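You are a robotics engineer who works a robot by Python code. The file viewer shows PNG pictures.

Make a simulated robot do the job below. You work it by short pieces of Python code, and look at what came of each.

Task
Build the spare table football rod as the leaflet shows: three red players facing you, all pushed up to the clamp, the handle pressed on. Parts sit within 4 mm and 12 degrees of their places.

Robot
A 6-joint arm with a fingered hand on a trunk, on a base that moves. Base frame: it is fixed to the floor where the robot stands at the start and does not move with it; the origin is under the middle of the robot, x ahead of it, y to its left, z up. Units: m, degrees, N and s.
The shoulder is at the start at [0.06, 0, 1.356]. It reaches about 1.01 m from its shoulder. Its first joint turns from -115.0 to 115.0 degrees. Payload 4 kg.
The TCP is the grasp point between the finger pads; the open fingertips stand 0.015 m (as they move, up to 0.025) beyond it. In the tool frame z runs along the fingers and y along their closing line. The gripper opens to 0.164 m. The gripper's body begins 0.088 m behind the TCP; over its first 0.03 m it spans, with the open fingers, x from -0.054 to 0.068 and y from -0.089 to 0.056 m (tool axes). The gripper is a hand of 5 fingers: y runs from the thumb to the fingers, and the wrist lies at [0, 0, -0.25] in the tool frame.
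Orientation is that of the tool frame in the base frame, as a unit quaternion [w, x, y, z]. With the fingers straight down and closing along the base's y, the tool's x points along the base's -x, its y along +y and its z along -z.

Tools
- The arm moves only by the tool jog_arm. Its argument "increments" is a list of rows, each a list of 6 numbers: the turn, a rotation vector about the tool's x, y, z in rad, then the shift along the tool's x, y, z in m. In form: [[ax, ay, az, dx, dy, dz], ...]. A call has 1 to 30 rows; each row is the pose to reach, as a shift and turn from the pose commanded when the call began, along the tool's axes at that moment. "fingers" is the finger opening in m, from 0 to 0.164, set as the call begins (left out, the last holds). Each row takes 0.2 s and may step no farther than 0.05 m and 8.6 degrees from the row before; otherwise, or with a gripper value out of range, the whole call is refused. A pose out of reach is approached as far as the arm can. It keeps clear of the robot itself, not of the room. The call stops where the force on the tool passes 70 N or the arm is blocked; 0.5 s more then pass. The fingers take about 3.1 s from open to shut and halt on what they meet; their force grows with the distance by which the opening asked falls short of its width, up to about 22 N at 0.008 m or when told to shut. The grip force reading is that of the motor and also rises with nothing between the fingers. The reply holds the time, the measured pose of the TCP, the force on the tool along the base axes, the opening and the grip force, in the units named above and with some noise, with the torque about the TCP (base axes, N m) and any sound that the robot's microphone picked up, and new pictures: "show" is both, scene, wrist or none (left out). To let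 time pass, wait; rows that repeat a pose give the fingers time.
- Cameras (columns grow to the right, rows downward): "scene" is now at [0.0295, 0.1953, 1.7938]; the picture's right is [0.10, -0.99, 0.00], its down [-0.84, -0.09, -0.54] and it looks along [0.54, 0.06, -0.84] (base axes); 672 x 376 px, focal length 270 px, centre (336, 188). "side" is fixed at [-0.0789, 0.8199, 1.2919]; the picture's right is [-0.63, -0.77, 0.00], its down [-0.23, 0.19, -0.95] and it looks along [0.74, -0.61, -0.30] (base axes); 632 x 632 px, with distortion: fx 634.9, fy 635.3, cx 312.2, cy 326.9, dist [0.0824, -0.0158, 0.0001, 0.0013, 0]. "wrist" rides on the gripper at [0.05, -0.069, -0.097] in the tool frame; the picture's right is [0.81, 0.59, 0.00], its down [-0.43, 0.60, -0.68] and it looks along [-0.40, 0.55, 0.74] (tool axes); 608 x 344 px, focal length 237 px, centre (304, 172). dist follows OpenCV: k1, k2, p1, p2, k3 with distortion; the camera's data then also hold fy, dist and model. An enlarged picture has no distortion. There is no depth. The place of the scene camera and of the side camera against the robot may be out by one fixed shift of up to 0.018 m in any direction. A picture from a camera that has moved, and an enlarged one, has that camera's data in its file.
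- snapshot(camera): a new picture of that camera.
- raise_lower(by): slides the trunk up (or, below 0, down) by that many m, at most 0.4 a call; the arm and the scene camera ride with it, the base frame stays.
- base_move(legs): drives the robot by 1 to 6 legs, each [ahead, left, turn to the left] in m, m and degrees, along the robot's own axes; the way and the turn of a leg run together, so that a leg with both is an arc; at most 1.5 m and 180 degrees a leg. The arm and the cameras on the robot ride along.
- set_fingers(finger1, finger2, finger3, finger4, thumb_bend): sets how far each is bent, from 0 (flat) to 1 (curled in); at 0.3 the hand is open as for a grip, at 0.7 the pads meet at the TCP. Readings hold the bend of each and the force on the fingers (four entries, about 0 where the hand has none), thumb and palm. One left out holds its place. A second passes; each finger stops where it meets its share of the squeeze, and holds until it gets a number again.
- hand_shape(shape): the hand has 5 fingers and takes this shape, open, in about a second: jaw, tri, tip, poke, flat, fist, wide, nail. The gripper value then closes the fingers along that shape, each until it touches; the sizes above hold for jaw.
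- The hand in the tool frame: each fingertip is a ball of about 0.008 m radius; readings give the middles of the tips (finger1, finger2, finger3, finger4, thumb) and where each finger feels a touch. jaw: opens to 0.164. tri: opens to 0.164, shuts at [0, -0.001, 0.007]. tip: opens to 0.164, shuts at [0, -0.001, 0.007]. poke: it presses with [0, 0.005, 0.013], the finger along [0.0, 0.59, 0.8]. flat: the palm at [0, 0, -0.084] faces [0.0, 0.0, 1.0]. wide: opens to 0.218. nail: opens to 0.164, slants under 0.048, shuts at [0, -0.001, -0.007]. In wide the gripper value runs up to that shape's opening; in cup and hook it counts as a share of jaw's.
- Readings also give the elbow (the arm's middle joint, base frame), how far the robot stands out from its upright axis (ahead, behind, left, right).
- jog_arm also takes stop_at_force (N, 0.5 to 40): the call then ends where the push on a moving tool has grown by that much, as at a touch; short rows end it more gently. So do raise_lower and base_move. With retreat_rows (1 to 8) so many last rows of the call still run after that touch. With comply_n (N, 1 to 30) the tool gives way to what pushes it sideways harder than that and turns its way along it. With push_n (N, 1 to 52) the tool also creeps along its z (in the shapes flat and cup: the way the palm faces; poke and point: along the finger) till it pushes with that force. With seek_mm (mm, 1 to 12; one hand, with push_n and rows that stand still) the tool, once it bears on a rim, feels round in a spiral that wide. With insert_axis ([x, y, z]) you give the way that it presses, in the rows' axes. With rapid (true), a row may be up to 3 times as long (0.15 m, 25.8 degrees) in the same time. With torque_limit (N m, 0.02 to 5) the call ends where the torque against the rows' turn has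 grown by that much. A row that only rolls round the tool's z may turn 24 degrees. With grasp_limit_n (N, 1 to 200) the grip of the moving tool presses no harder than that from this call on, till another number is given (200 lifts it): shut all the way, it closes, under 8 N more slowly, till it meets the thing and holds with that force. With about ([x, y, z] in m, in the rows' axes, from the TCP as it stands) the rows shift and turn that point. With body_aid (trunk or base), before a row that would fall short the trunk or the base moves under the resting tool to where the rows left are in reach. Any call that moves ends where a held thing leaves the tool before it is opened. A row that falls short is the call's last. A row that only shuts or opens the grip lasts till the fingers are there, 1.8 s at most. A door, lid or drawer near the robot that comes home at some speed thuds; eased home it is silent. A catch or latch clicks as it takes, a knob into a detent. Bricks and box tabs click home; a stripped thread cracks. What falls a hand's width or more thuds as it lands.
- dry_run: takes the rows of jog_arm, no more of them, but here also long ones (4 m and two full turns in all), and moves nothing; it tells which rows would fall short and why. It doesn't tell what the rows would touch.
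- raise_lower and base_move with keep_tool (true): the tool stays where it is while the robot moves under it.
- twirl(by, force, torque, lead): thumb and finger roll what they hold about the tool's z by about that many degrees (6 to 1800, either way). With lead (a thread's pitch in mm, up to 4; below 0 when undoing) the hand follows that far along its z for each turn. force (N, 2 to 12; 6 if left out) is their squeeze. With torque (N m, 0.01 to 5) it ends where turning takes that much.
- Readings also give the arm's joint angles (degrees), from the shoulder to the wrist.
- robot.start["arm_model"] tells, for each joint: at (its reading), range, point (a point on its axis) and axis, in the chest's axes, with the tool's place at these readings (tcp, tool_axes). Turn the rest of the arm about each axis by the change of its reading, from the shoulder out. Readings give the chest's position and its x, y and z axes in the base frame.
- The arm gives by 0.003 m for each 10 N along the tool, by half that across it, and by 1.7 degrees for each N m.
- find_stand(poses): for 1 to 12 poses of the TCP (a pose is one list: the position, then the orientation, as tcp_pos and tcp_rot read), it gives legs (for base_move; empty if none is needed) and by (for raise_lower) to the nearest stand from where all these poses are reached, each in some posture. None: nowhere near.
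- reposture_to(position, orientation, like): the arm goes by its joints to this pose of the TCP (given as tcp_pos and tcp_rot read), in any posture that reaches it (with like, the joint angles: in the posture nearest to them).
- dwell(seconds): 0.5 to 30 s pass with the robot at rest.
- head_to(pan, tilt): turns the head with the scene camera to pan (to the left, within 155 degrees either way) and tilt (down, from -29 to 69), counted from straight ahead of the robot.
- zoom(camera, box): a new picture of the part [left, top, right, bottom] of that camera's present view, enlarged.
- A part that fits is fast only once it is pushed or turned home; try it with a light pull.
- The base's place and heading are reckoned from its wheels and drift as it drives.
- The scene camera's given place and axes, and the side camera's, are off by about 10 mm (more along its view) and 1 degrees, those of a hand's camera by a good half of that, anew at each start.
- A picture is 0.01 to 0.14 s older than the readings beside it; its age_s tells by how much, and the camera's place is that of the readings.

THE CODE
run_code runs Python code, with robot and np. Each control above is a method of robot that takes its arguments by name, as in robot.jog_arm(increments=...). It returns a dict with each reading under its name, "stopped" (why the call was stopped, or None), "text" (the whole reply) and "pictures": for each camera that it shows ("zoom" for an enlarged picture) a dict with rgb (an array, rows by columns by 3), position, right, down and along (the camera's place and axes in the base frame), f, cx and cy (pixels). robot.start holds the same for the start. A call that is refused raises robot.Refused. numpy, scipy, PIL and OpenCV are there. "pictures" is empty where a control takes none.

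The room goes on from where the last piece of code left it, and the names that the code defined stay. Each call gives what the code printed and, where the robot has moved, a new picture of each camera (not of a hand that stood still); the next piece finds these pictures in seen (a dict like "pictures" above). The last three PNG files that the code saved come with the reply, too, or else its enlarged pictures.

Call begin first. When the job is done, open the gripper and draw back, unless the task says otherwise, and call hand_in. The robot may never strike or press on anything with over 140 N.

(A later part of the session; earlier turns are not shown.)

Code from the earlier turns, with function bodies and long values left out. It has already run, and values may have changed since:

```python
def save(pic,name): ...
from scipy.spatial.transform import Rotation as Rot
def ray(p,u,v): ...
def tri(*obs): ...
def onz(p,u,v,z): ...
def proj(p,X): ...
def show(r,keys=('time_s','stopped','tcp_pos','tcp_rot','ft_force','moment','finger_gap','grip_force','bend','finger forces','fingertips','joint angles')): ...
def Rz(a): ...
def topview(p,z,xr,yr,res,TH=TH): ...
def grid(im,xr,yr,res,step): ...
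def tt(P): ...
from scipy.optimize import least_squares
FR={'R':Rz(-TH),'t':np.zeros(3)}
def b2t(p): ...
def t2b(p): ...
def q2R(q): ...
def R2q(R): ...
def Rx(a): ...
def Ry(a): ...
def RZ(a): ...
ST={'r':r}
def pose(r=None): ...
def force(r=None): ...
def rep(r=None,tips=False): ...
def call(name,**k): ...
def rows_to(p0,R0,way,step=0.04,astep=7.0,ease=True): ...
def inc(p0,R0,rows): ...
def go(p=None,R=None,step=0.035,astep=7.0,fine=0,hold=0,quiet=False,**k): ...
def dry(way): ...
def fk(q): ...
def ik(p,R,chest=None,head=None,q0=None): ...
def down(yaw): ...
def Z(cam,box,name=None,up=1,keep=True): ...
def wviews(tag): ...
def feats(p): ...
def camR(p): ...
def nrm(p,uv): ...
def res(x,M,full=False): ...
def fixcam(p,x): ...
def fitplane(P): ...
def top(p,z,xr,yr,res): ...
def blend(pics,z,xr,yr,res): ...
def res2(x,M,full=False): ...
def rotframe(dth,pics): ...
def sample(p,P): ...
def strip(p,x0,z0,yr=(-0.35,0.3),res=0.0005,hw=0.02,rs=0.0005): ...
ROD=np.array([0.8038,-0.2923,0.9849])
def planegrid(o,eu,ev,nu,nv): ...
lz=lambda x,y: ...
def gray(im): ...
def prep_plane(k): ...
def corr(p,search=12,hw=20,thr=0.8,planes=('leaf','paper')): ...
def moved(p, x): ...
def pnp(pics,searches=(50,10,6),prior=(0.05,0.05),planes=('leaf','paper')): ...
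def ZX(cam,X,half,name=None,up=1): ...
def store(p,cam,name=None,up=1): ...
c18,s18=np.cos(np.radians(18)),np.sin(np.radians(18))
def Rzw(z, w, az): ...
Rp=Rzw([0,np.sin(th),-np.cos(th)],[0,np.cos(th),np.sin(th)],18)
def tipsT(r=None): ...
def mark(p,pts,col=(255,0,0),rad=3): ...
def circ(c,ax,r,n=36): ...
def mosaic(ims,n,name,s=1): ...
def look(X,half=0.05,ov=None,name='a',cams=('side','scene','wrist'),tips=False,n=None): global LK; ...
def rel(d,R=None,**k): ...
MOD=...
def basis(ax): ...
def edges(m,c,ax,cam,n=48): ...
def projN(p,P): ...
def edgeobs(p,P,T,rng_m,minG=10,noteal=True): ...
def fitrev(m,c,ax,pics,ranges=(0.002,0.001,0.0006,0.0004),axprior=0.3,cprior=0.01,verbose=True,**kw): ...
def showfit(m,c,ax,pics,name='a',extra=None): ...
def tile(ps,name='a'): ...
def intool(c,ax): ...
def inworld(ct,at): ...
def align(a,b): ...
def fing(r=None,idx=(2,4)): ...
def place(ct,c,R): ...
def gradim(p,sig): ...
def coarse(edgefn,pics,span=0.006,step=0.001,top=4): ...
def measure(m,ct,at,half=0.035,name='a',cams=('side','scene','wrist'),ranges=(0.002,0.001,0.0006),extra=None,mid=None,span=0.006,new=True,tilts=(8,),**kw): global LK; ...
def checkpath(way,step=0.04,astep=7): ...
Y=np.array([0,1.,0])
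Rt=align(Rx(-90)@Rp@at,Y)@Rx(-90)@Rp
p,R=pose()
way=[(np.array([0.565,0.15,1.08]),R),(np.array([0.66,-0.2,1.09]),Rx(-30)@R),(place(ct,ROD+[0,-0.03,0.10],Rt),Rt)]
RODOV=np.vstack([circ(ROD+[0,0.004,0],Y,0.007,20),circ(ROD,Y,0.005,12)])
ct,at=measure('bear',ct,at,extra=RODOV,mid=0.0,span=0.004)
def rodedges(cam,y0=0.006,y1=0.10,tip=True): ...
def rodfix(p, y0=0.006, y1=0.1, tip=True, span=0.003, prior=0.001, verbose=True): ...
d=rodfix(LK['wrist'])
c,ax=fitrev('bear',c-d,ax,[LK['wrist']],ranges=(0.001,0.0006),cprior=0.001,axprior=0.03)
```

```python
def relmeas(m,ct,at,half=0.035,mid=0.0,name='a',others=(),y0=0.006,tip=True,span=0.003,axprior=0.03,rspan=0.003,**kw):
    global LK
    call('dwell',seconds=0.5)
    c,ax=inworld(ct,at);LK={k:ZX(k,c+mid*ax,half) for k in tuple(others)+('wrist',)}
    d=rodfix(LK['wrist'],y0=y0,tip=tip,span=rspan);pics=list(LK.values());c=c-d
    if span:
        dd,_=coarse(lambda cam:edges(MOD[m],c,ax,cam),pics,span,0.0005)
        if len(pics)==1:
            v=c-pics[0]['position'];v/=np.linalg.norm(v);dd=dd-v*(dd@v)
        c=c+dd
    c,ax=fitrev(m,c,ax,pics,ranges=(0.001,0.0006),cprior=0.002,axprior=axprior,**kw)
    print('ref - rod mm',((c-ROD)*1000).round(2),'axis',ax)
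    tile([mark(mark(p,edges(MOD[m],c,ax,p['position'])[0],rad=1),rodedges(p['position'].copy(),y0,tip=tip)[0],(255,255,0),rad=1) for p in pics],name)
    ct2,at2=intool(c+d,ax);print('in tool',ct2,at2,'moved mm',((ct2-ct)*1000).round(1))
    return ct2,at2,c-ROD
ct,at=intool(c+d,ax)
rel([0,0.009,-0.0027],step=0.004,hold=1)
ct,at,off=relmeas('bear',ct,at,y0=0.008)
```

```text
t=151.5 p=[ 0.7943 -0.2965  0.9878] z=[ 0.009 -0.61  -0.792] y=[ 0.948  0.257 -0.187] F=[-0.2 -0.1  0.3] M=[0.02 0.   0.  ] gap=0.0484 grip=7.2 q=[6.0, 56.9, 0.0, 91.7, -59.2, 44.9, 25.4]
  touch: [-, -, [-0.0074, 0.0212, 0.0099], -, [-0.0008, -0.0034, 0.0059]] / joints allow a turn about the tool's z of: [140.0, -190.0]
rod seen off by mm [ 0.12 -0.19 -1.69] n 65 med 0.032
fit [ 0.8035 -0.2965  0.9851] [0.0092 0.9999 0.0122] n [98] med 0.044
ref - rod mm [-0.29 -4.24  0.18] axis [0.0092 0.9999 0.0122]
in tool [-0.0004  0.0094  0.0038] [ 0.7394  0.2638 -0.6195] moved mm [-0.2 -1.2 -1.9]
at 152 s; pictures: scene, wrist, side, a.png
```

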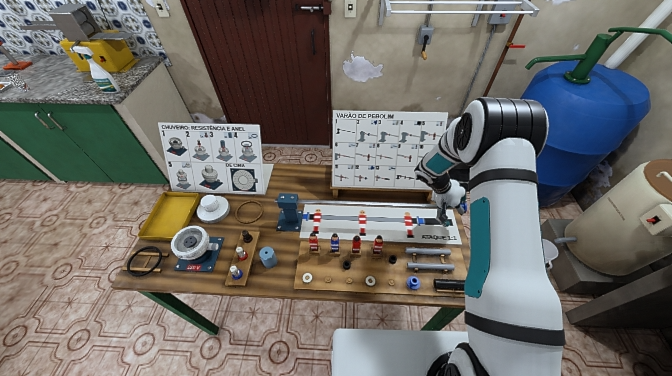

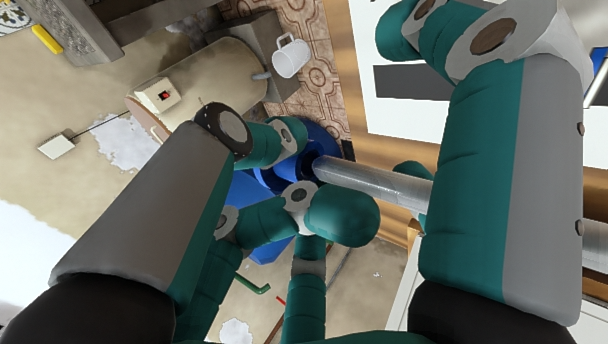

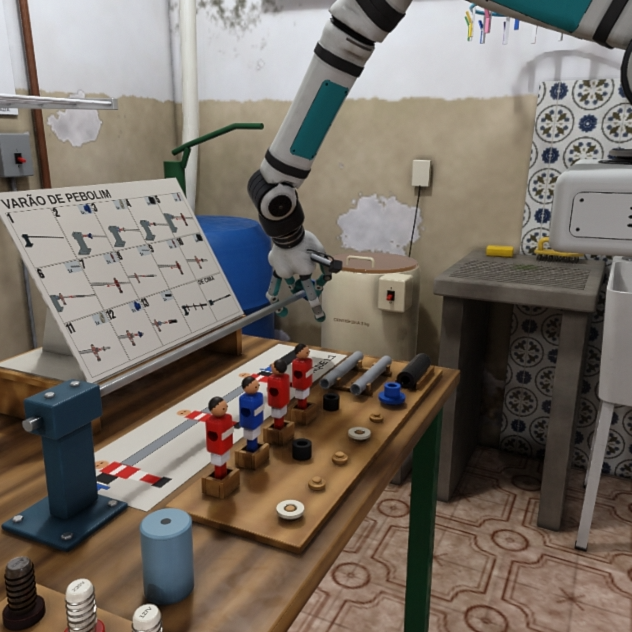

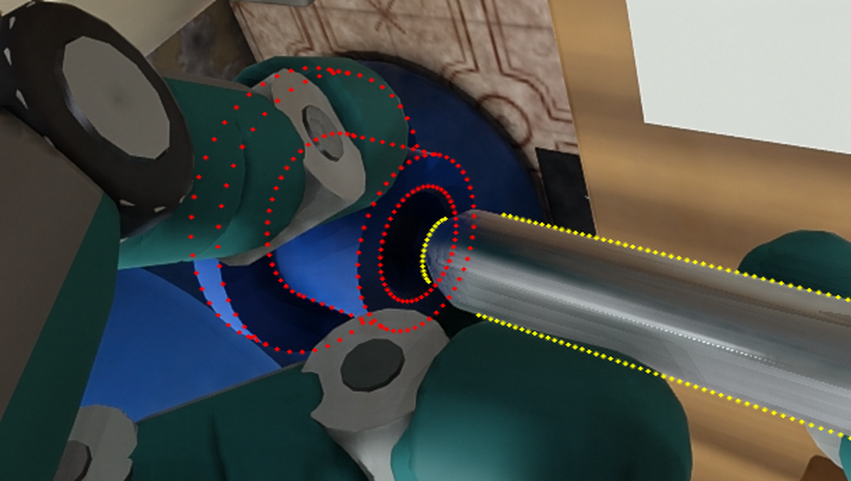

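```python
rel([0.0002,0.015,0],step=0.002,stop_at_force=4);fing()
if not ST['r']['stopped']: rel([0,0.035,0],step=0.004,stop_at_force=4);fing()
call('dwell',seconds=0.6);rep()
look(inworld(ct,at)[0],0.045)
```

```text
t=153.9 p=[ 0.794  -0.2811  0.9891] z=[ 0.009 -0.61  -0.792] y=[ 0.948  0.257 -0.187] F=[ 0.7  0.  -1.1] M=[-0.01 -0.03  0.01] gap=0.0484 grip=7.3 q=[4.5, 56.8, 0.0, 92.0, -58.4, 45.5, 26.1]
  touch: [-, -, [-0.0072, 0.0206, 0.0096], -, [-0.0007, -0.0032, 0.0056]] / joints allow a turn about the tool's z of: [140.0, -190.0]
153.9 [0.59, 0.68] [7.6, 7.5] [[-0.0083, 0.0268, 0.012], [-0.0004, -0.0078, 0.005]] [None, None, [-0.0072, 0.0206, 0.0096], None, [-0.0007, -0.0032, 0.0056]]
t=156.1 p=[ 0.7928 -0.2463  0.9893] z=[ 0.009 -0.61  -0.792] y=[ 0.948  0.257 -0.187] F=[ 1.  -0.2 -1.1] M=[-0.01  0.    0.03] gap=0.0484 grip=7.3 q=[0.9, 56.7, 0.0, 92.1, -56.4, 47.1, 27.6]
  touch: [-, -, [-0.0065, 0.0207, 0.0101], -, [-0.0008, -0.0032, 0.006]] / joints allow a turn about the tool's z of: [140.0, -200.0]
156.1 [0.59, 0.68] [7.4, 7.5] [[-0.0083, 0.0268, 0.012], [-0.0004, -0.0078, 0.005]] [None, None, [-0.0065, 0.0207, 0.0101], None, [-0.0008, -0.0032, 0.006]]
t=156.7 p=[ 0.7928 -0.2465  0.9893] z=[ 0.009 -0.61  -0.792] y=[ 0.948  0.257 -0.187] F=[ 0.1  0.2 -0.3] M=[-0.01  0.02 -0.02] gap=0.0484 grip=7.3 q=[0.9, 56.7, 0.0, 92.1, -56.4, 47.0, 27.6]
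  mean force: [-0.19, -0.2, 0.17] / touch: [-, -, [-0.0074, 0.0212, 0.0098], -, [-0.0011, -0.0026, 0.0062]]
at 157 s; pictures: scene, wrist, side, a.png
```

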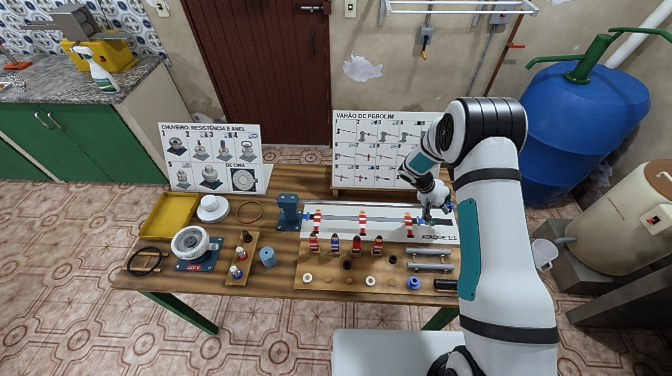

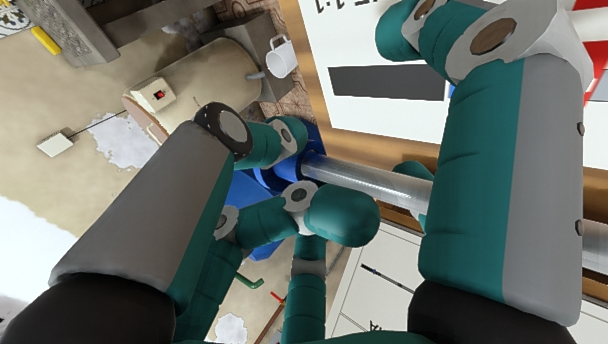

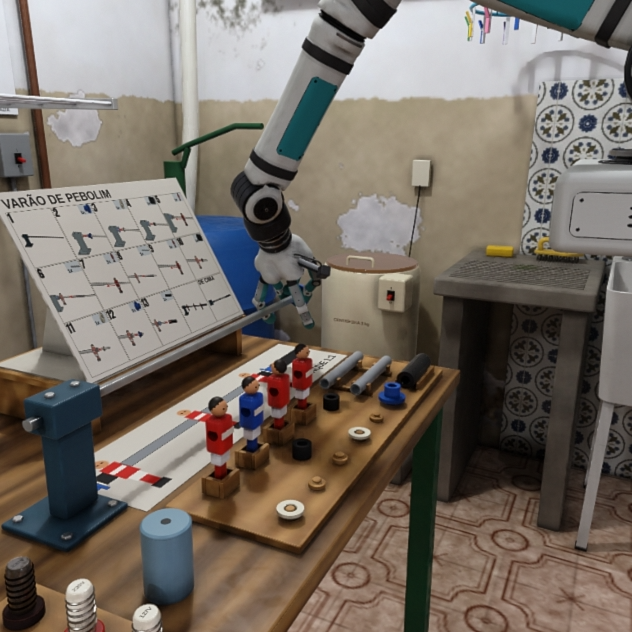

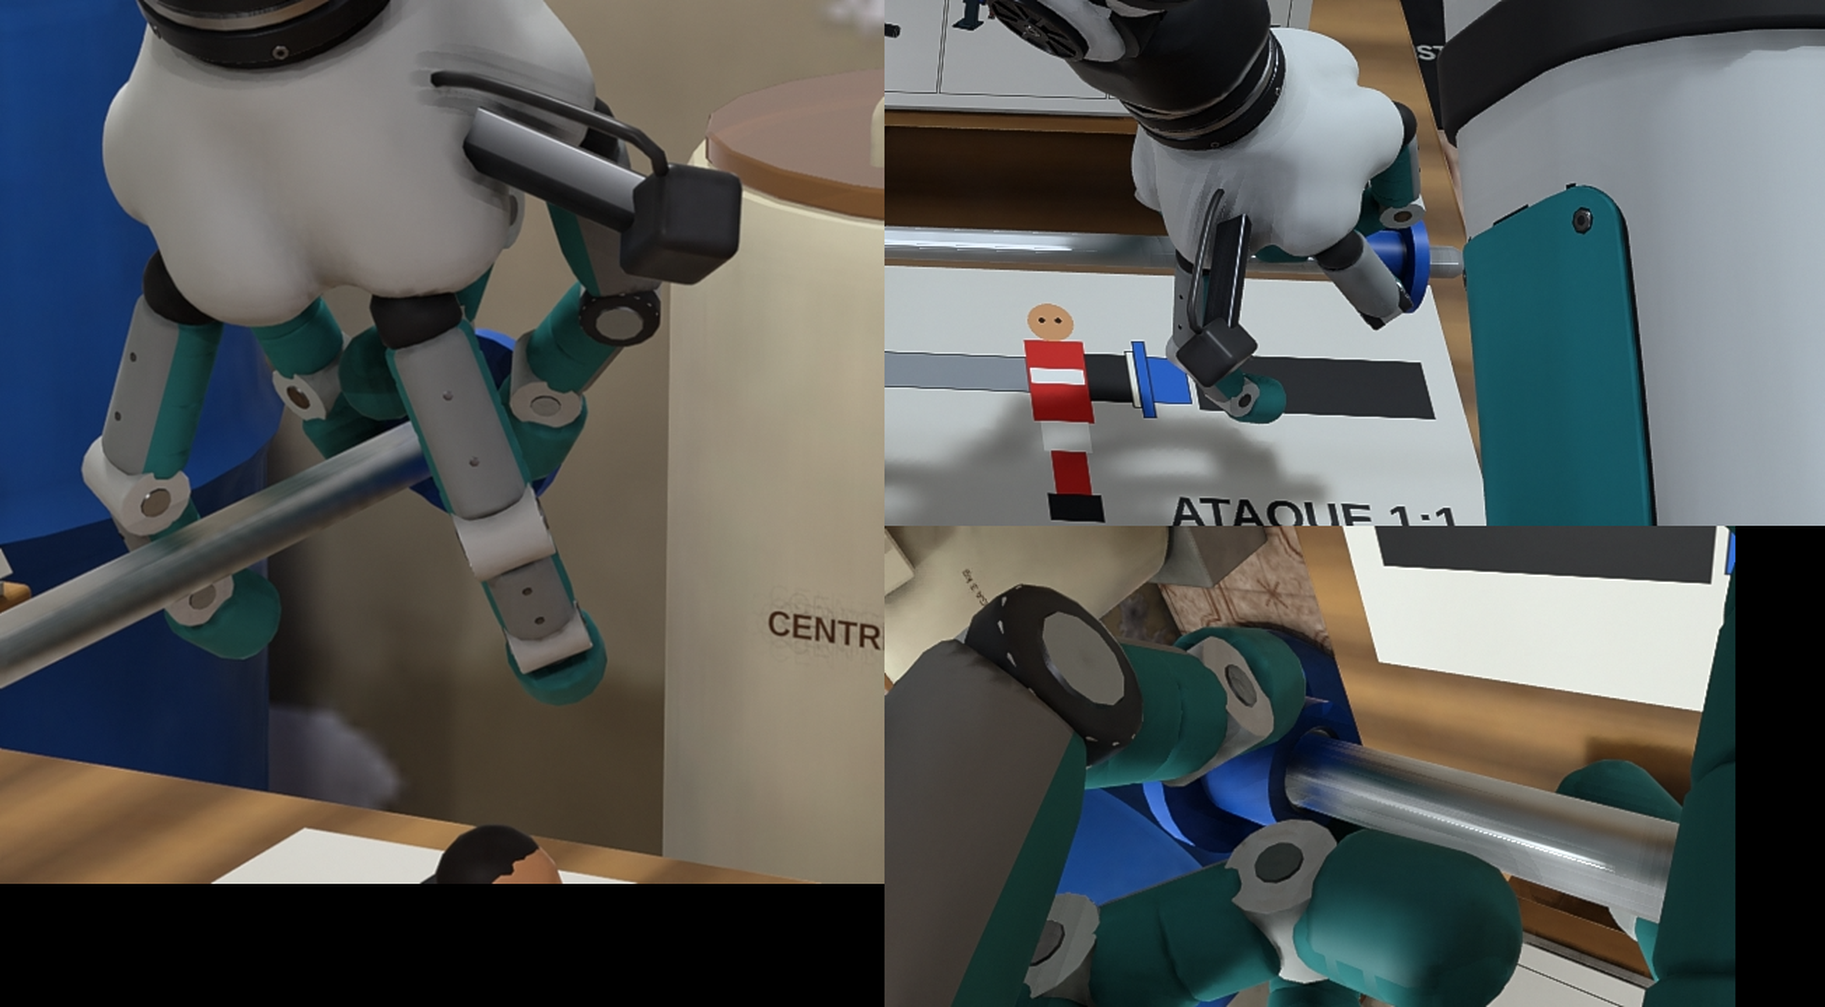

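```python
CMD={'p':None}
def cmdpose():
    if CMD['p'] is None: return pose()
    return b2t(CMD['p']),FR['R']@CMD['R']
def call(name,**k):
    r=getattr(robot,name)(**k)
    if 'tcp_pos' in r: ST['r']=r
    if name in('base_move','raise_lower','reposture_to','twirl'): CMD['p']=None
    return r
def send(rows,**k):
    p0,R0=cmdpose();r=call('jog_arm',increments=inc(p0,R0,rows),**k);pm,Rm=pose();p,R=rows[-1]
    if r['stopped'] or any(x in k for x in('comply_n','push_n','seek_mm')) or np.linalg.norm(pm-p)>0.005: CMD['p']=None
    else:
        al=0.25 if np.linalg.norm(force())<3 else 0.0
        CMD['p']=t2b(p+al*(pm-p));CMD['R']=FR['R'].T@R@Rot.from_rotvec(al*Rot.from_matrix(R.T@Rm).as_rotvec()).as_matrix()
    return r
def go(p=None,R=None,step=0.035,astep=7.0,hold=0,quiet=False,via=(),**k):
    p0,R0=cmdpose(); p=p0 if p is None else np.asarray(p,float); R=R0 if R is None else R
    rows=rows_to(p0,R0,list(via)+[(p,R)],step,astep)+[(p,R)]*hold
    while rows:
        n=len(rows) if len(rows)<=30 else 28
        ch=rows[:n]; rows=rows[n:]
        r=send(ch,**k); k.pop('fingers',None)
        if r['stopped']: break
    if not quiet or r['stopped']: rep()
    return r
def rel(d,R=None,**k):
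    p,R0=cmdpose();return go(p+np.array(d),R0 if R is None else R,**k)
def rep(r=None,tips=False):
    r=r or ST['r']; p,R=pose(r)
    s=f"t={r['time_s']} p={p} z={R[:,2].round(3)} F={force(r).round(1)} M={(FR['R']@np.array(r['moment'])).round(2)} gap={r['finger_gap']} ff={r['finger forces']} q={r['joint angles']}"
    if r['stopped']: s+=f"\n  STOPPED: {r['stopped']}"
    if tips: s+=f"\n  bend={r['bend']} tips={r['fingertips']} touch={r.get('touch')}"
    known=('time_s','tcp_pos','tcp_rot','ft_force','moment','finger_gap','grip_force','shape','bend','finger forces','fingertips','joint angles','elbow','trunk travel','robot x, y','stands out','chest ','head pan','touch','joints allow','mean force')
    ex=[l for l in r['text'].split('\n') if not l.startswith(known)]
    if 'mean force' in r: s+=f" meanF={(FR['R']@np.array(r['mean force'])).round(2)}"
    if ex: s+='\n  '+' / '.join(ex)
    print(s)
p,R=pose()
for y in(-0.15,-0.02,0.12):
    r=go([0.7938,y,0.9885],R,step=0.005,stop_at_force=5)
    if r['stopped']: break
fing()
look(inworld(ct,at)[0]+[0,0.06,0],0.1)
```

```text
t=161.2 p=[ 0.7946 -0.1497  0.9892] z=[ 0.01  -0.61  -0.792] F=[-1.4  0.2  0.5] M=[-0.02 -0.   -0.01] gap=0.0484 ff=[0.0, 0.1, 7.2, 0.0, 8.2, 0.0] q=[-8.8, 57.8, 0.0, 89.6, -49.8, 52.0, 30.3]
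t=166.8 p=[ 0.7946 -0.0191  0.989 ] z=[ 0.01  -0.61  -0.792] F=[-1.6 -0.2  0.4] M=[-0.    0.01 -0.01] gap=0.0484 ff=[0.1, 0.0, 6.8, 0.1, 8.1, 0.0] q=[-20.9, 61.9, 0.0, 80.6, -40.7, 60.4, 31.8]
t=172.8 p=[0.7957 0.1197 0.9902] z=[ 0.01  -0.61  -0.792] F=[-2.1 -1.2  0.3] M=[-0.03 -0.01 -0.03] gap=0.0483 ff=[0.0, 0.0, 6.8, 0.0, 8.1, 0.0] q=[-31.9, 71.0, 0.0, 60.9, -32.5, 73.2, 31.6]
172.8 [0.6, 0.68] [6.8, 8.1] [[-0.0081, 0.0244, 0.0114], [-0.0004, -0.0089, 0.0051]] [None, None, [-0.0069, 0.0199, 0.0097], None, [-0.0005, -0.0042, 0.0058]]
at 173 s; pictures: scene, wrist, side, a.png
```

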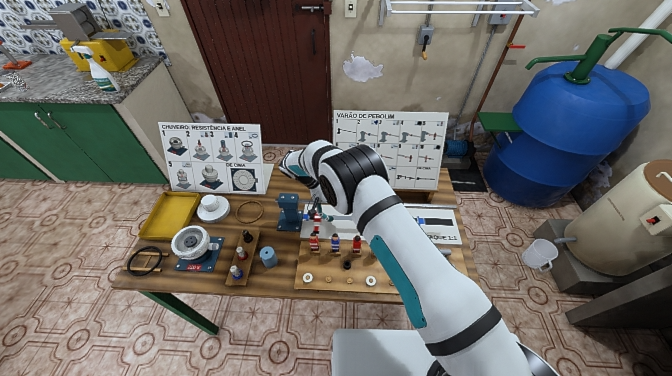

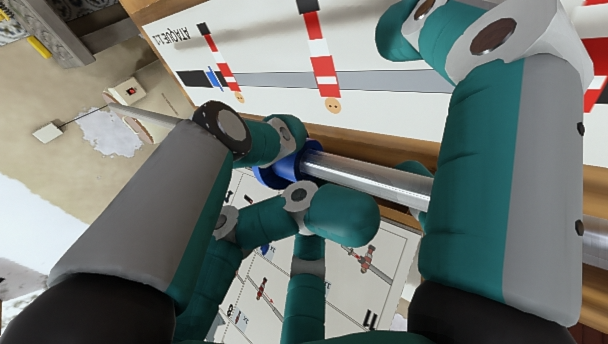

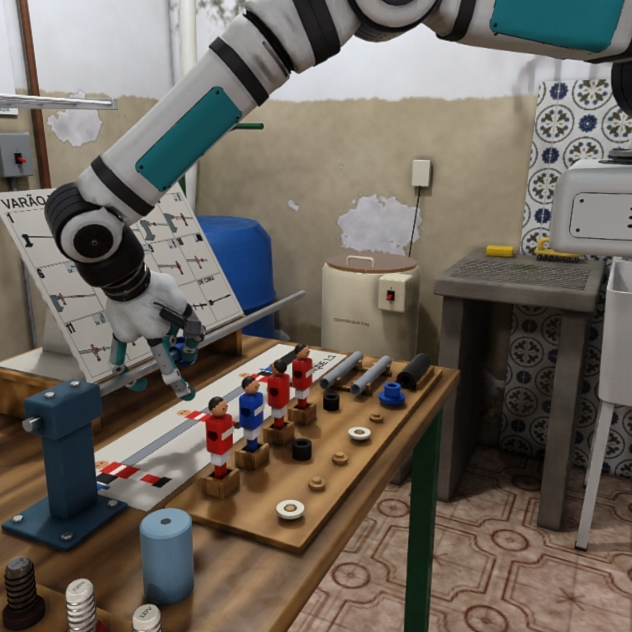

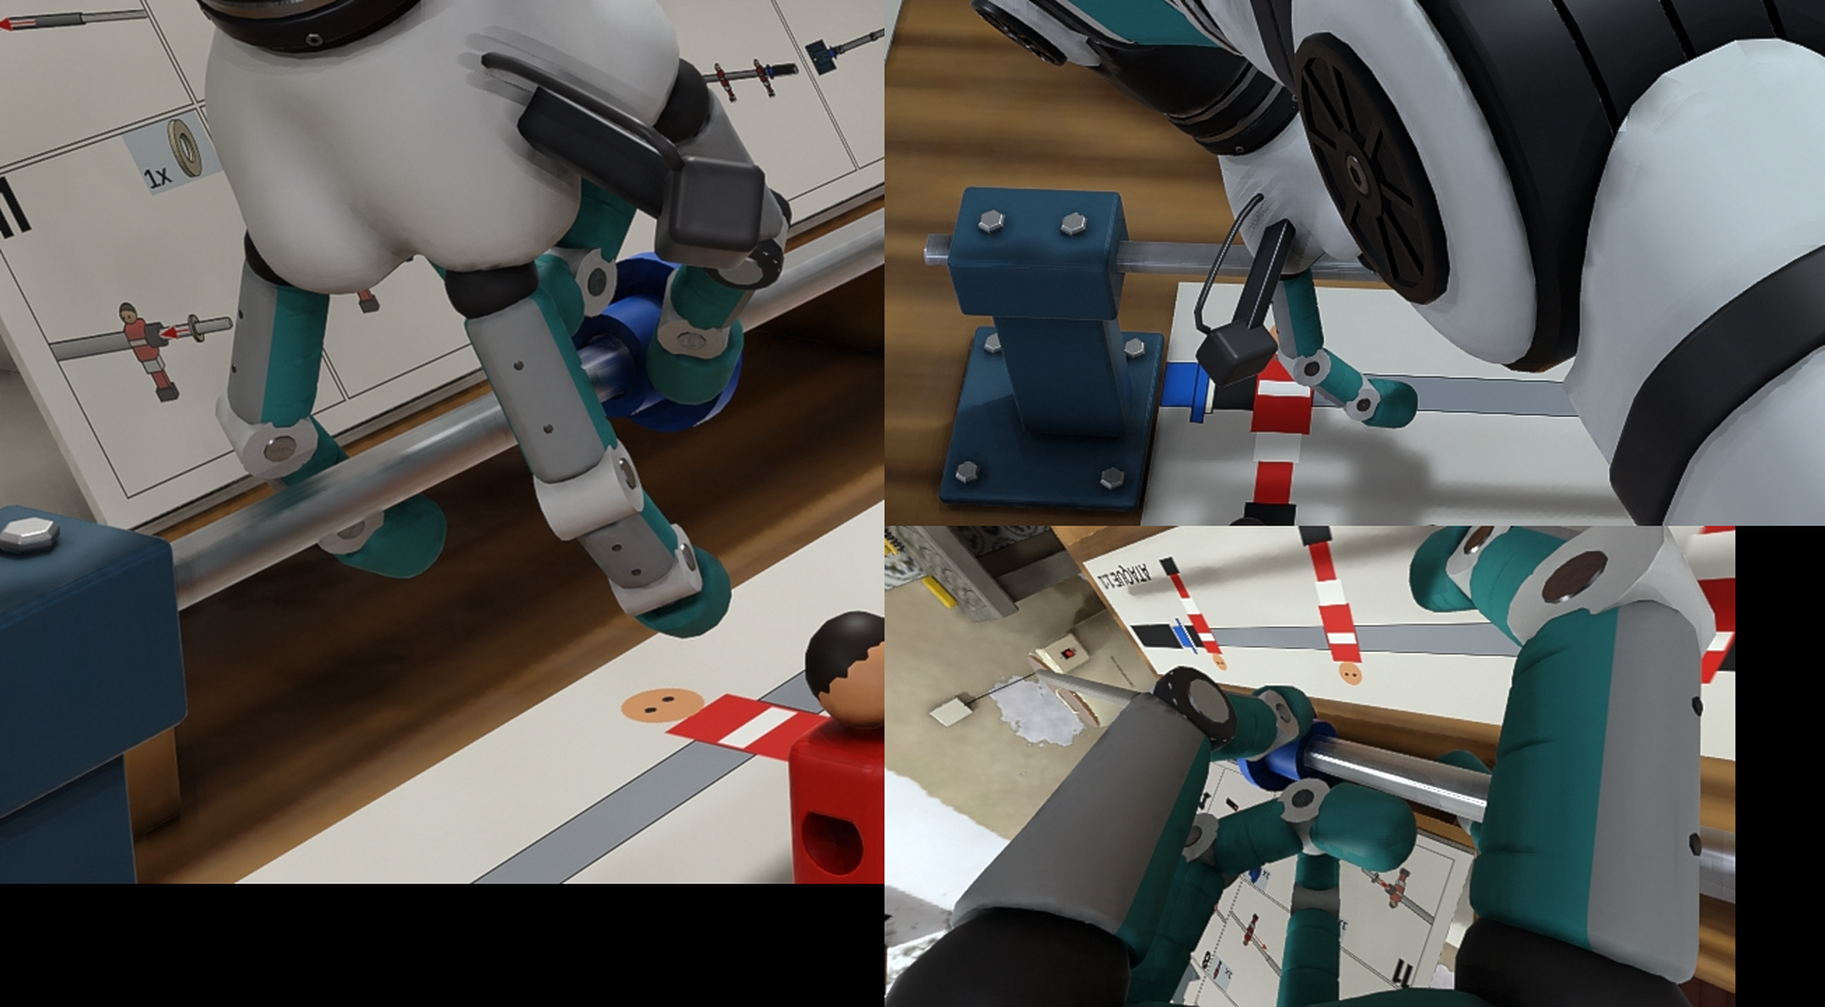

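```python
call('set_fingers',thumb_bend=0.55,finger3=0.55);fing()
rel([0,0,0.03],step=0.005,stop_at_force=4)
if not ST['r']['stopped']:
    rel([0,0,0.06])
    RF=Rzw([0,0,-1],[0,1,0],18)
    FC=np.array([-0.0063*c18,-0.0063*s18,0.006])
    go(place(FC,[0.8038,0.06,1.06],RF),RF)
    call('set_fingers',thumb_bend=0.635,finger3=0.635,finger1=0.36,finger2=0.36);call('dwell',seconds=0.6);rep(tips=True)
    t=np.array(ST['r']['fingertips']);FC=(t[2]+t[4])/2;print(FC,np.linalg.norm(t[2]-t[4]))
    go(place(FC,[0.8038,0.06,0.9865],RF),RF,step=0.005,stop_at_force=3)
    print(tipsT())
    look([0.8038,0.09,0.995],0.06,tips=True)
```

```text
174.1 [0.54, 0.54] [0.1, 0.1] [[-0.0224, 0.0326, 0.0089], [0.0005, -0.0392, 0.0059]] None
t=175.9 p=[0.7952 0.1186 1.0191] z=[ 0.01  -0.61  -0.792] F=[0.5 0.6 0.1] M=[ 0.02 -0.01  0.04] gap=0.0499 ff=[0.0, 0.1, 0.0, 0.0, 0.0, 0.0] q=[-31.9, 67.4, 0.0, 63.3, -32.3, 74.3, 30.9]
t=176.8 p=[0.7949 0.12   1.08  ] z=[ 0.01  -0.608 -0.794] F=[-0.2  0.4  0.7] M=[-0.01 -0.02 -0.01] gap=0.0499 ff=[0.1, 0.1, 0.0, 0.0, 0.0, 0.1] q=[-31.9, 60.6, 0.0, 66.4, -31.8, 77.2, 28.9]
t=179.0 p=[0.8031 0.0654 1.0663] z=[ 0.     0.006 -1.   ] F=[-0.3 -0.3 -0.3] M=[ 0.02  0.01 -0.01] gap=0.0499 ff=[0.1, 0.2, 0.0, 0.1, 0.0, 0.0] q=[-14.5, 45.4, 0.0, 89.0, 0.5, 45.2, -1.8]
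t=180.4 p=[0.803  0.0655 1.0662] z=[ 0.     0.006 -1.   ] F=[ 0.1 -0.6  0.6] M=[-0.02  0.01 -0.01] gap=0.0588 ff=[0.0, 0.0, 0.1, 0.0, 0.1, 0.1] q=[-14.5, 45.4, 0.0, 89.0, 0.4, 45.2, -1.8]
  bend=[0.36, 0.36, 0.63, 1.0, 0.63] tips=[[0.0739, -0.0241, 0.0067], [0.0455, 0.0631, 0.0061], [-0.0136, 0.0195, 0.0073], [0.0205, 0.0072, -0.0472], [0.0003, -0.0224, 0.0064]] touch=None meanF=[-0.16  0.08  0.19]
[-0.0066 -0.0014  0.0069] 0.04415461470786491
t=183.8 p=[0.8038 0.0656 0.9955] z=[ 0.     0.006 -1.   ] F=[-0.5  0.6  0.4] M=[ 0.02 -0.02  0.01] gap=0.0588 ff=[0.0, 0.0, 0.0, 0.0, 0.1, 0.0] q=[-14.5, 53.4, 0.0, 86.9, 0.5, 39.3, -1.9]
[[0.7583 0.1287 0.9891]
 [0.85   0.1282 0.9898]
 [0.8265 0.0587 0.9882]
 [0.8044 0.0871 1.0428]
 [0.7824 0.0591 0.9891]]
at 184 s; pictures: scene, wrist, side, a.png
```

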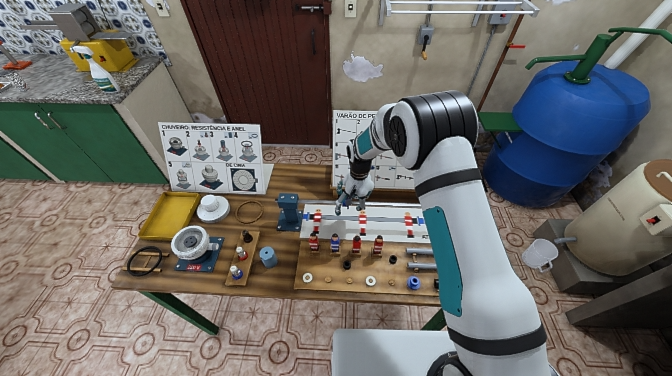

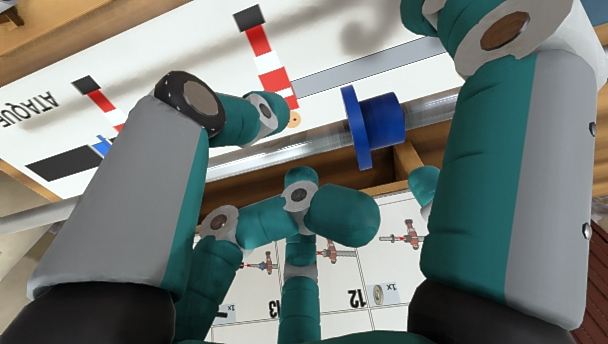

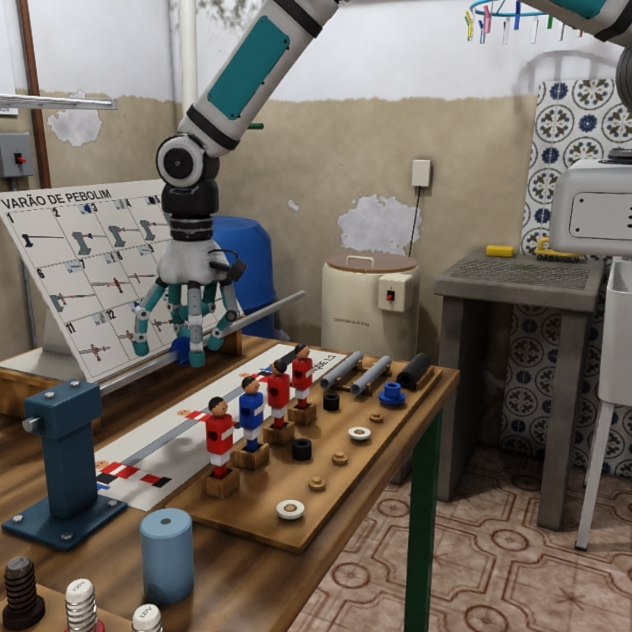

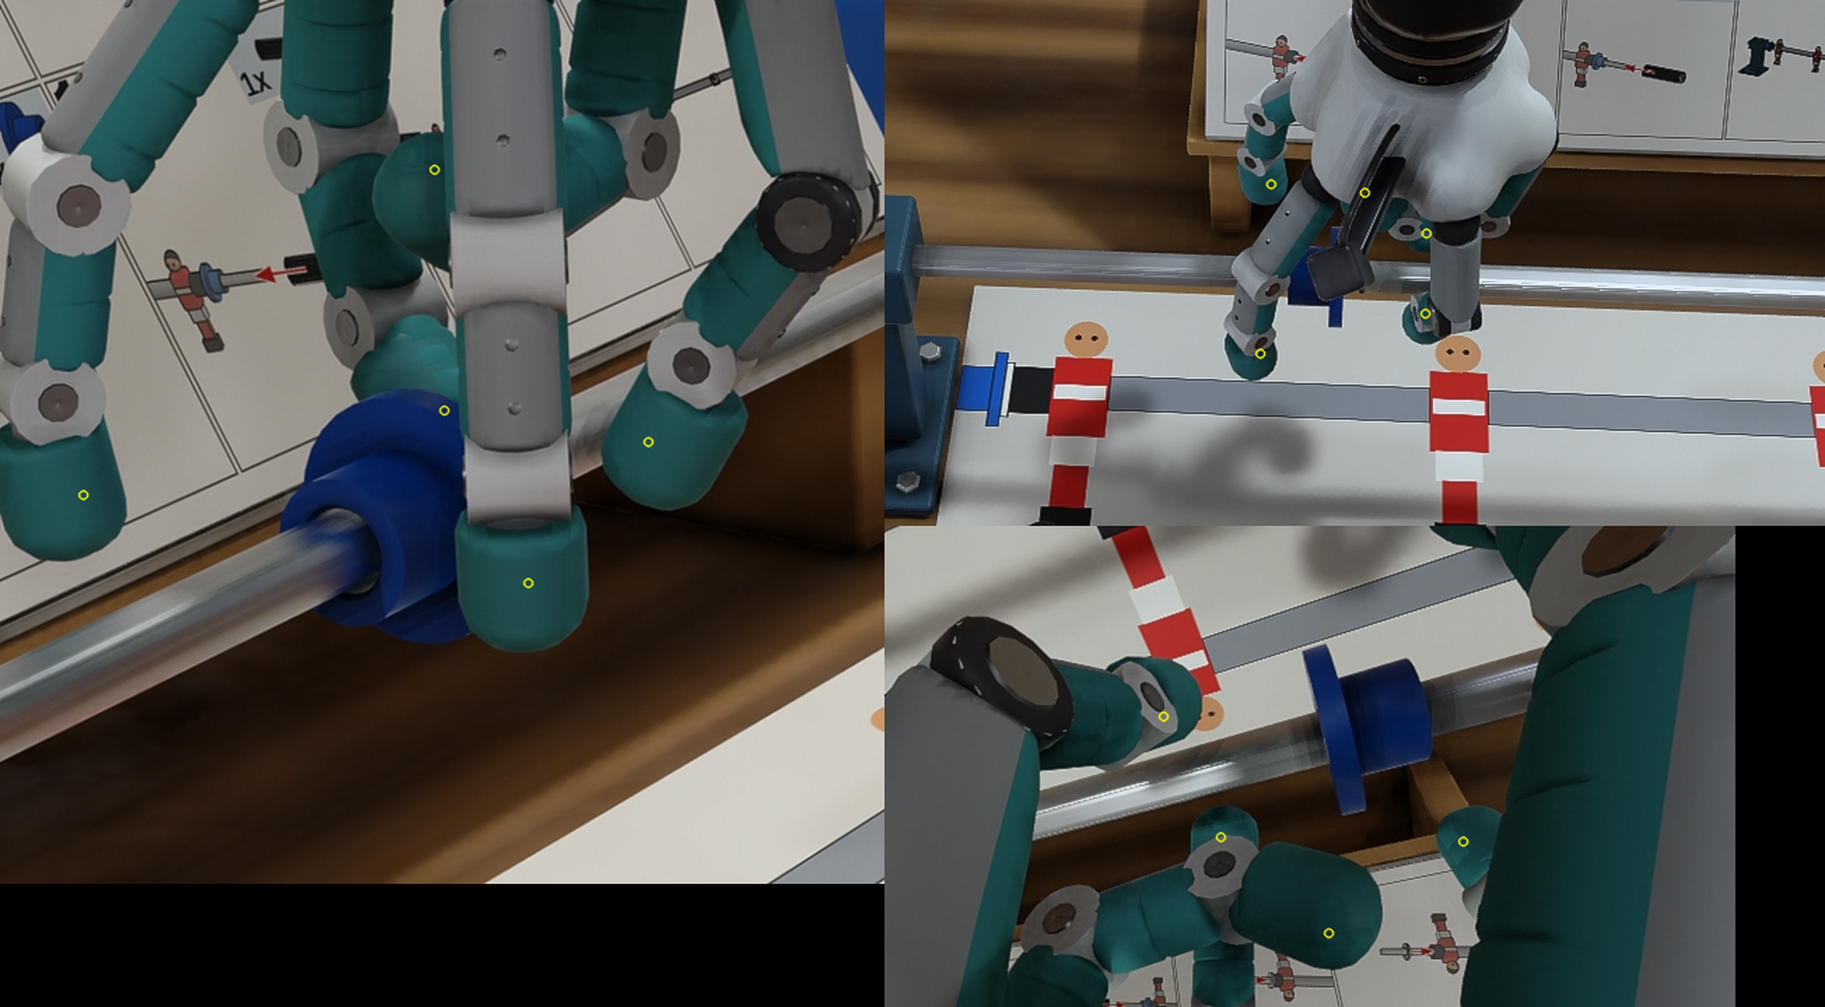

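```python
call('set_fingers',thumb_bend=0.655,finger3=0.655);call('dwell',seconds=0.6)
t=np.array(ST['r']['fingertips']);FC=(t[2]+t[4])/2;print(FC,np.linalg.norm(t[2]-t[4]))
go(place(FC,[0.8035,0.07,0.9855],RF),RF,step=0.005,stop_at_force=3)
go(place(FC,[0.8032,0.225,0.9855],RF),RF,step=0.005,stop_at_force=3)
if not ST['r']['stopped']: go(place(FC,[0.8032,0.262,0.9855],RF),RF,step=0.002,stop_at_force=3)
rep(tips=True);print(tipsT())
look([0.8038,0.265,0.99],0.05,tips=True)
```

```text
[-0.0052 -0.0024  0.0071] 0.03600999861149678
t=186.1 p=[0.804  0.0758 0.9928] z=[ 0.     0.006 -1.   ] F=[-0.4 -0.6  0. ] M=[0.02 0.01 0.  ] gap=0.0592 ff=[0.0, 0.1, 0.0, 0.0, 0.0, 0.0] q=[-15.3, 54.0, 0.0, 86.1, 0.4, 39.6, -1.0]
t=193.1 p=[0.8044 0.2291 0.9924] z=[-0.    -0.006 -1.   ] F=[ 0.7 -0.6 -0.3] M=[ 0.02  0.01 -0.01] gap=0.0592 ff=[0.0, 0.0, 0.0, 0.0, 0.1, 0.1] q=[-28.4, 62.5, 0.0, 68.8, -0.2, 48.5, 12.2]
t=196.9 p=[0.8032 0.2567 0.9918] z=[-0.002 -0.007 -1.   ] F=[-0.8 -3.6  0. ] M=[-0.    0.01  0.02] gap=0.0592 ff=[0.0, 0.1, 2.0, 0.0, 1.5, 0.0] q=[-30.5, 64.9, 0.0, 64.1, -0.3, 50.9, 14.2]
  STOPPED: stopped in row 17: the force on the tool changed by as much as was asked; the commanded pose now lies on the row's line, as far along as the tool got
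  stopped in row 17: the force on the tool changed by as much as was asked; the commanded pose now lies on the row's line, as far along as the tool got
t=196.9 p=[0.8032 0.2567 0.9918] z=[-0.002 -0.007 -1.   ] F=[-0.8 -3.6  0. ] M=[-0.    0.01  0.02] gap=0.0592 ff=[0.0, 0.1, 2.0, 0.0, 1.5, 0.0] q=[-30.5, 64.9, 0.0, 64.1, -0.3, 50.9, 14.2]
  STOPPED: stopped in row 17: the force on the tool changed by as much as was asked; the commanded pose now lies on the row's line, as far along as the tool got
  bend=[0.36, 0.36, 0.65, 1.0, 0.65] tips=[[0.0739, -0.0241, 0.0067], [0.0455, 0.0631, 0.0061], [-0.0107, 0.016, 0.0071], [0.0205, 0.0072, -0.0472], [0.0, -0.0167, 0.0064]] touch=[None, None, [-0.0037, 0.0181, 0.0075], None, [0.0063, -0.0154, 0.0051]]
  stopped in row 17: the force on the tool changed by as much as was asked; the commanded pose now lies on the row's line, as far along as the tool got
[[0.7575 0.3195 0.9847]
 [0.8492 0.3194 0.9852]
 [0.8218 0.2514 0.9847]
 [0.8038 0.2787 1.0388]
 [0.7874 0.2515 0.9855]]
at 197 s; pictures: scene, wrist, side, a.png
```

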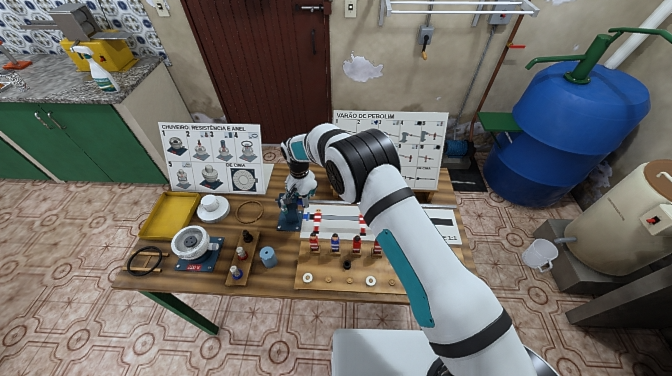

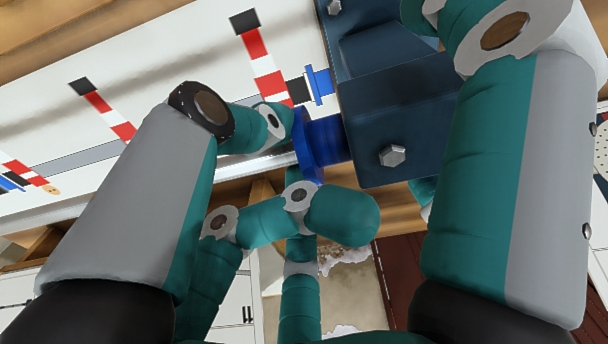

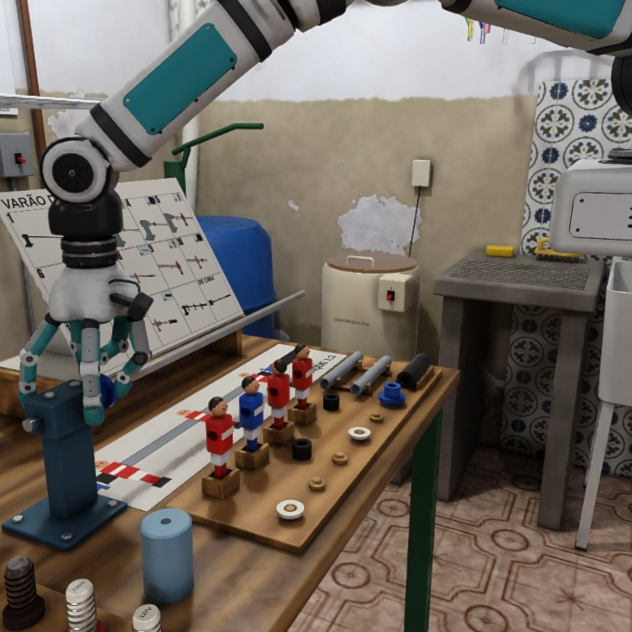

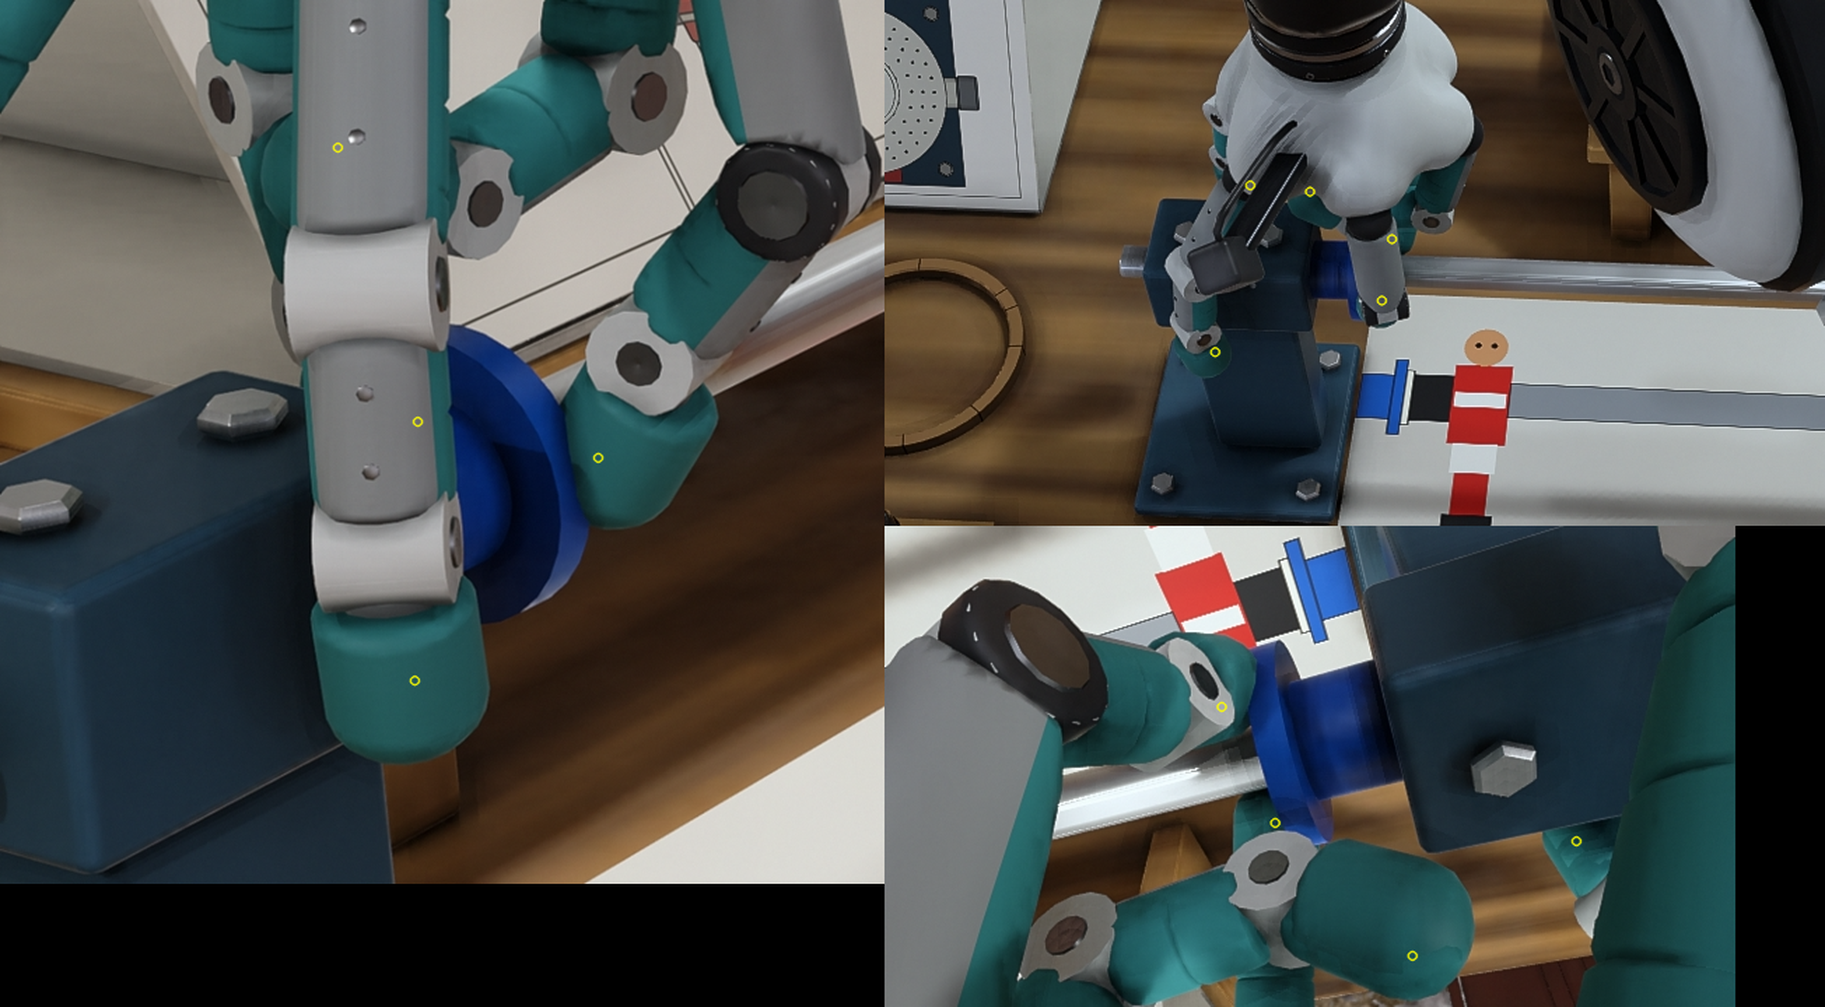

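```python
rel([0,-0.015,0],step=0.005);rel([0,0,0.10],step=0.02)
RAX=Rzw([0,1,0],[0,0,1],-54)   # pointing along the rod, camera on top
print(b2t(ST['r']['chest position']))
for cx in(0.17,0.25,0.33):
  for cy in(-0.66,-0.72,-0.77):
    for cz in(1.0,1.15,1.3):
        o=[ik([0.804,y,0.985],RAX,chest=np.array([cx,cy,cz]),head=2,q0=[-15,50,0,90,80,70,0]) for y in(-0.33,-0.25)]
        print(cx,cy,cz,[(k[0][[0,1,3,4,5,6]].tolist(),bool(k[1])) for k in o])
```

```text
t=198.0 p=[0.8029 0.2551 0.9926] z=[-0.003 -0.003 -1.   ] F=[-0.2 -0.  -0.1] M=[-0.02 -0.    0.  ] gap=0.059 ff=[0.1, 0.1, 0.1, 0.0, 0.0, 0.0] q=[-30.1, 64.5, 0.0, 64.7, -0.2, 50.6, 13.8]
  STOPPED: stopped in row 3: the held thing left the tool; the commanded pose is now the measured one
  stopped in row 3: the held thing left the tool; the commanded pose is now the measured one
t=199.5 p=[0.8041 0.2533 1.094 ] z=[-0.001 -0.001 -1.   ] F=[ 0.5 -0.  -0.9] M=[0.04 0.01 0.02] gap=0.059 ff=[0.1, 0.0, 0.0, 0.0, 0.0, 0.0] q=[-30.1, 54.4, 0.0, 67.8, -0.2, 57.6, 13.8]
[ 0.1734 -0.1005  1.3563]
0.17 -0.66 1.0 [([-5.8, 41.7, 92.5, 95.4, 84.4, 9.6], False), ([-13.4, 43.8, 88.6, 100.5, 78.7, 10.6], True)]
0.17 -0.66 1.15 [([-5.8, 59.1, 87.0, 96.4, 85.7, -2.3], False), ([-13.4, 60.9, 83.0, 102.5, 81.0, -0.8], True)]
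0.17 -0.66 1.3 [([-5.8, 80.3, 71.4, 96.8, 86.3, -7.8], False), ([-13.4, 82.1, 66.9, 103.3, 82.1, -5.8], False)]
0.17 -0.72 1.0 [([-11.5, 43.1, 89.9, 99.3, 80.1, 10.3], True), ([-18.8, 46.3, 84.0, 103.8, 74.3, 11.9], True)]
0.17 -0.72 1.15 [([-11.5, 60.3, 84.3, 101.1, 82.2, -1.3], False), ([-18.8, 63.1, 78.2, 106.5, 77.2, 0.9], True)]
0.17 -0.72 1.3 [([-11.5, 81.5, 68.3, 101.7, 83.2, -6.5], False), ([-18.8, 84.4, 61.2, 107.4, 78.4, -3.4], True)]
0.17 -0.77 1.0 [([-16.1, 44.9, 86.5, 102.2, 76.5, 11.2], True), ([-23.0, 49.1, 78.8, 106.0, 70.5, 13.4], True)]
0.17 -0.77 1.15 [([-16.1, 61.9, 80.8, 104.6, 79.1, -0.1], True), ([-23.0, 65.6, 72.8, 109.2, 73.7, 2.9], True)]
0.17 -0.77 1.3 [([-16.1, 83.1, 64.3, 105.4, 80.3, -4.7], True), ([-23.0, 87.3, 54.5, 110.1, 74.8, -0.5], True)]
0.25 -0.66 1.0 [([-7.0, 32.2, 109.6, 97.1, 84.4, 1.9], False), ([-15.7, 34.3, 105.8, 103.8, 78.7, 2.6], True)]
0.25 -0.66 1.15 [([-7.0, 51.8, 104.2, 98.2, 86.3, -12.2], False), ([-15.7, 53.4, 100.4, 106.0, 82.2, -10.8], False)]
0.25 -0.66 1.3 [([-7.0, 73.8, 89.7, 98.6, 87.4, -19.7], False), ([-15.7, 75.1, 85.8, 106.8, 84.3, -17.7], False)]
0.25 -0.72 1.0 [([-13.6, 33.7, 107.0, 102.2, 80.2, 2.3], True), ([-21.8, 36.8, 101.3, 108.2, 74.4, 3.4], True)]
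0.25 -0.72 1.15 [([-13.6, 52.9, 101.6, 104.2, 83.3, -11.2], False), ([-21.8, 55.2, 95.9, 111.1, 78.7, -9.2], True)]
0.25 -0.72 1.3 [([-13.6, 74.7, 87.1, 104.9, 85.1, -18.3], False), ([-21.8, 76.7, 81.1, 112.2, 81.2, -15.4], False)]
0.25 -0.77 1.0 [([-18.8, 35.5, 103.7, 106.1, 76.5, 2.9], True), ([-26.5, 39.5, 96.4, 111.3, 70.6, 4.4], True)]
0.25 -0.77 1.15 [([-18.8, 54.2, 98.3, 108.7, 80.5, -10.0], True), ([-26.5, 57.3, 91.0, 114.8, 75.5, -7.5], True)]
0.25 -0.77 1.3 [([-18.8, 75.8, 83.7, 109.6, 82.8, -16.7], False), ([-26.5, 78.6, 75.8, 116.1, 78.1, -13.1], True)]
0.33 -0.66 1.0 [([-8.7, 23.7, 124.6, 99.1, 84.4, -4.7], False), ([-18.9, 26.0, 120.6, 107.7, 78.7, -4.3], True)]
0.33 -0.66 1.15 [([-8.7, 46.4, 118.9, 100.4, 87.3, -21.5], False), ([-18.9, 47.7, 115.0, 110.0, 83.9, -19.7], False)]
0.33 -0.66 1.3 [([-8.7, 70.2, 104.3, 100.7, 89.0, -30.6], False), ([-18.9, 71.0, 100.5, 110.7, 87.0, -28.0], False)]
0.33 -0.72 1.0 [([-16.4, 25.3, 121.9, 105.6, 80.1, -4.4], True), ([-25.7, 28.7, 115.9, 113.2, 74.3, -3.8], True)]
0.33 -0.72 1.15 [([-16.4, 47.3, 116.2, 107.7, 84.8, -20.3], False), ([-25.8, 49.4, 110.4, 116.3, 80.7, -17.9], True)]
0.33 -0.72 1.3 [([-16.4, 70.7, 101.7, 108.3, 87.6, -28.8], False), ([-25.8, 72.1, 96.0, 117.2, 84.5, -25.4], False)]
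0.33 -0.77 1.0 [([-22.4, 27.2, 118.4, 110.5, 76.5, -4.1], True), ([-30.9, 31.4, 111.0, 117.1, 70.6, -3.1], True)]
0.33 -0.77 1.15 [([-22.4, 48.5, 112.9, 113.3, 82.4, -18.9], False), ([-30.9, 51.3, 105.5, 120.7, 77.6, -16.2], True)]
0.33 -0.77 1.3 [([-22.4, 71.5, 98.5, 114.1, 85.8, -26.8], False), ([-30.9, 73.4, 91.1, 121.9, 81.7, -22.9], False)]
at 200 s; pictures: scene, wrist, side
```

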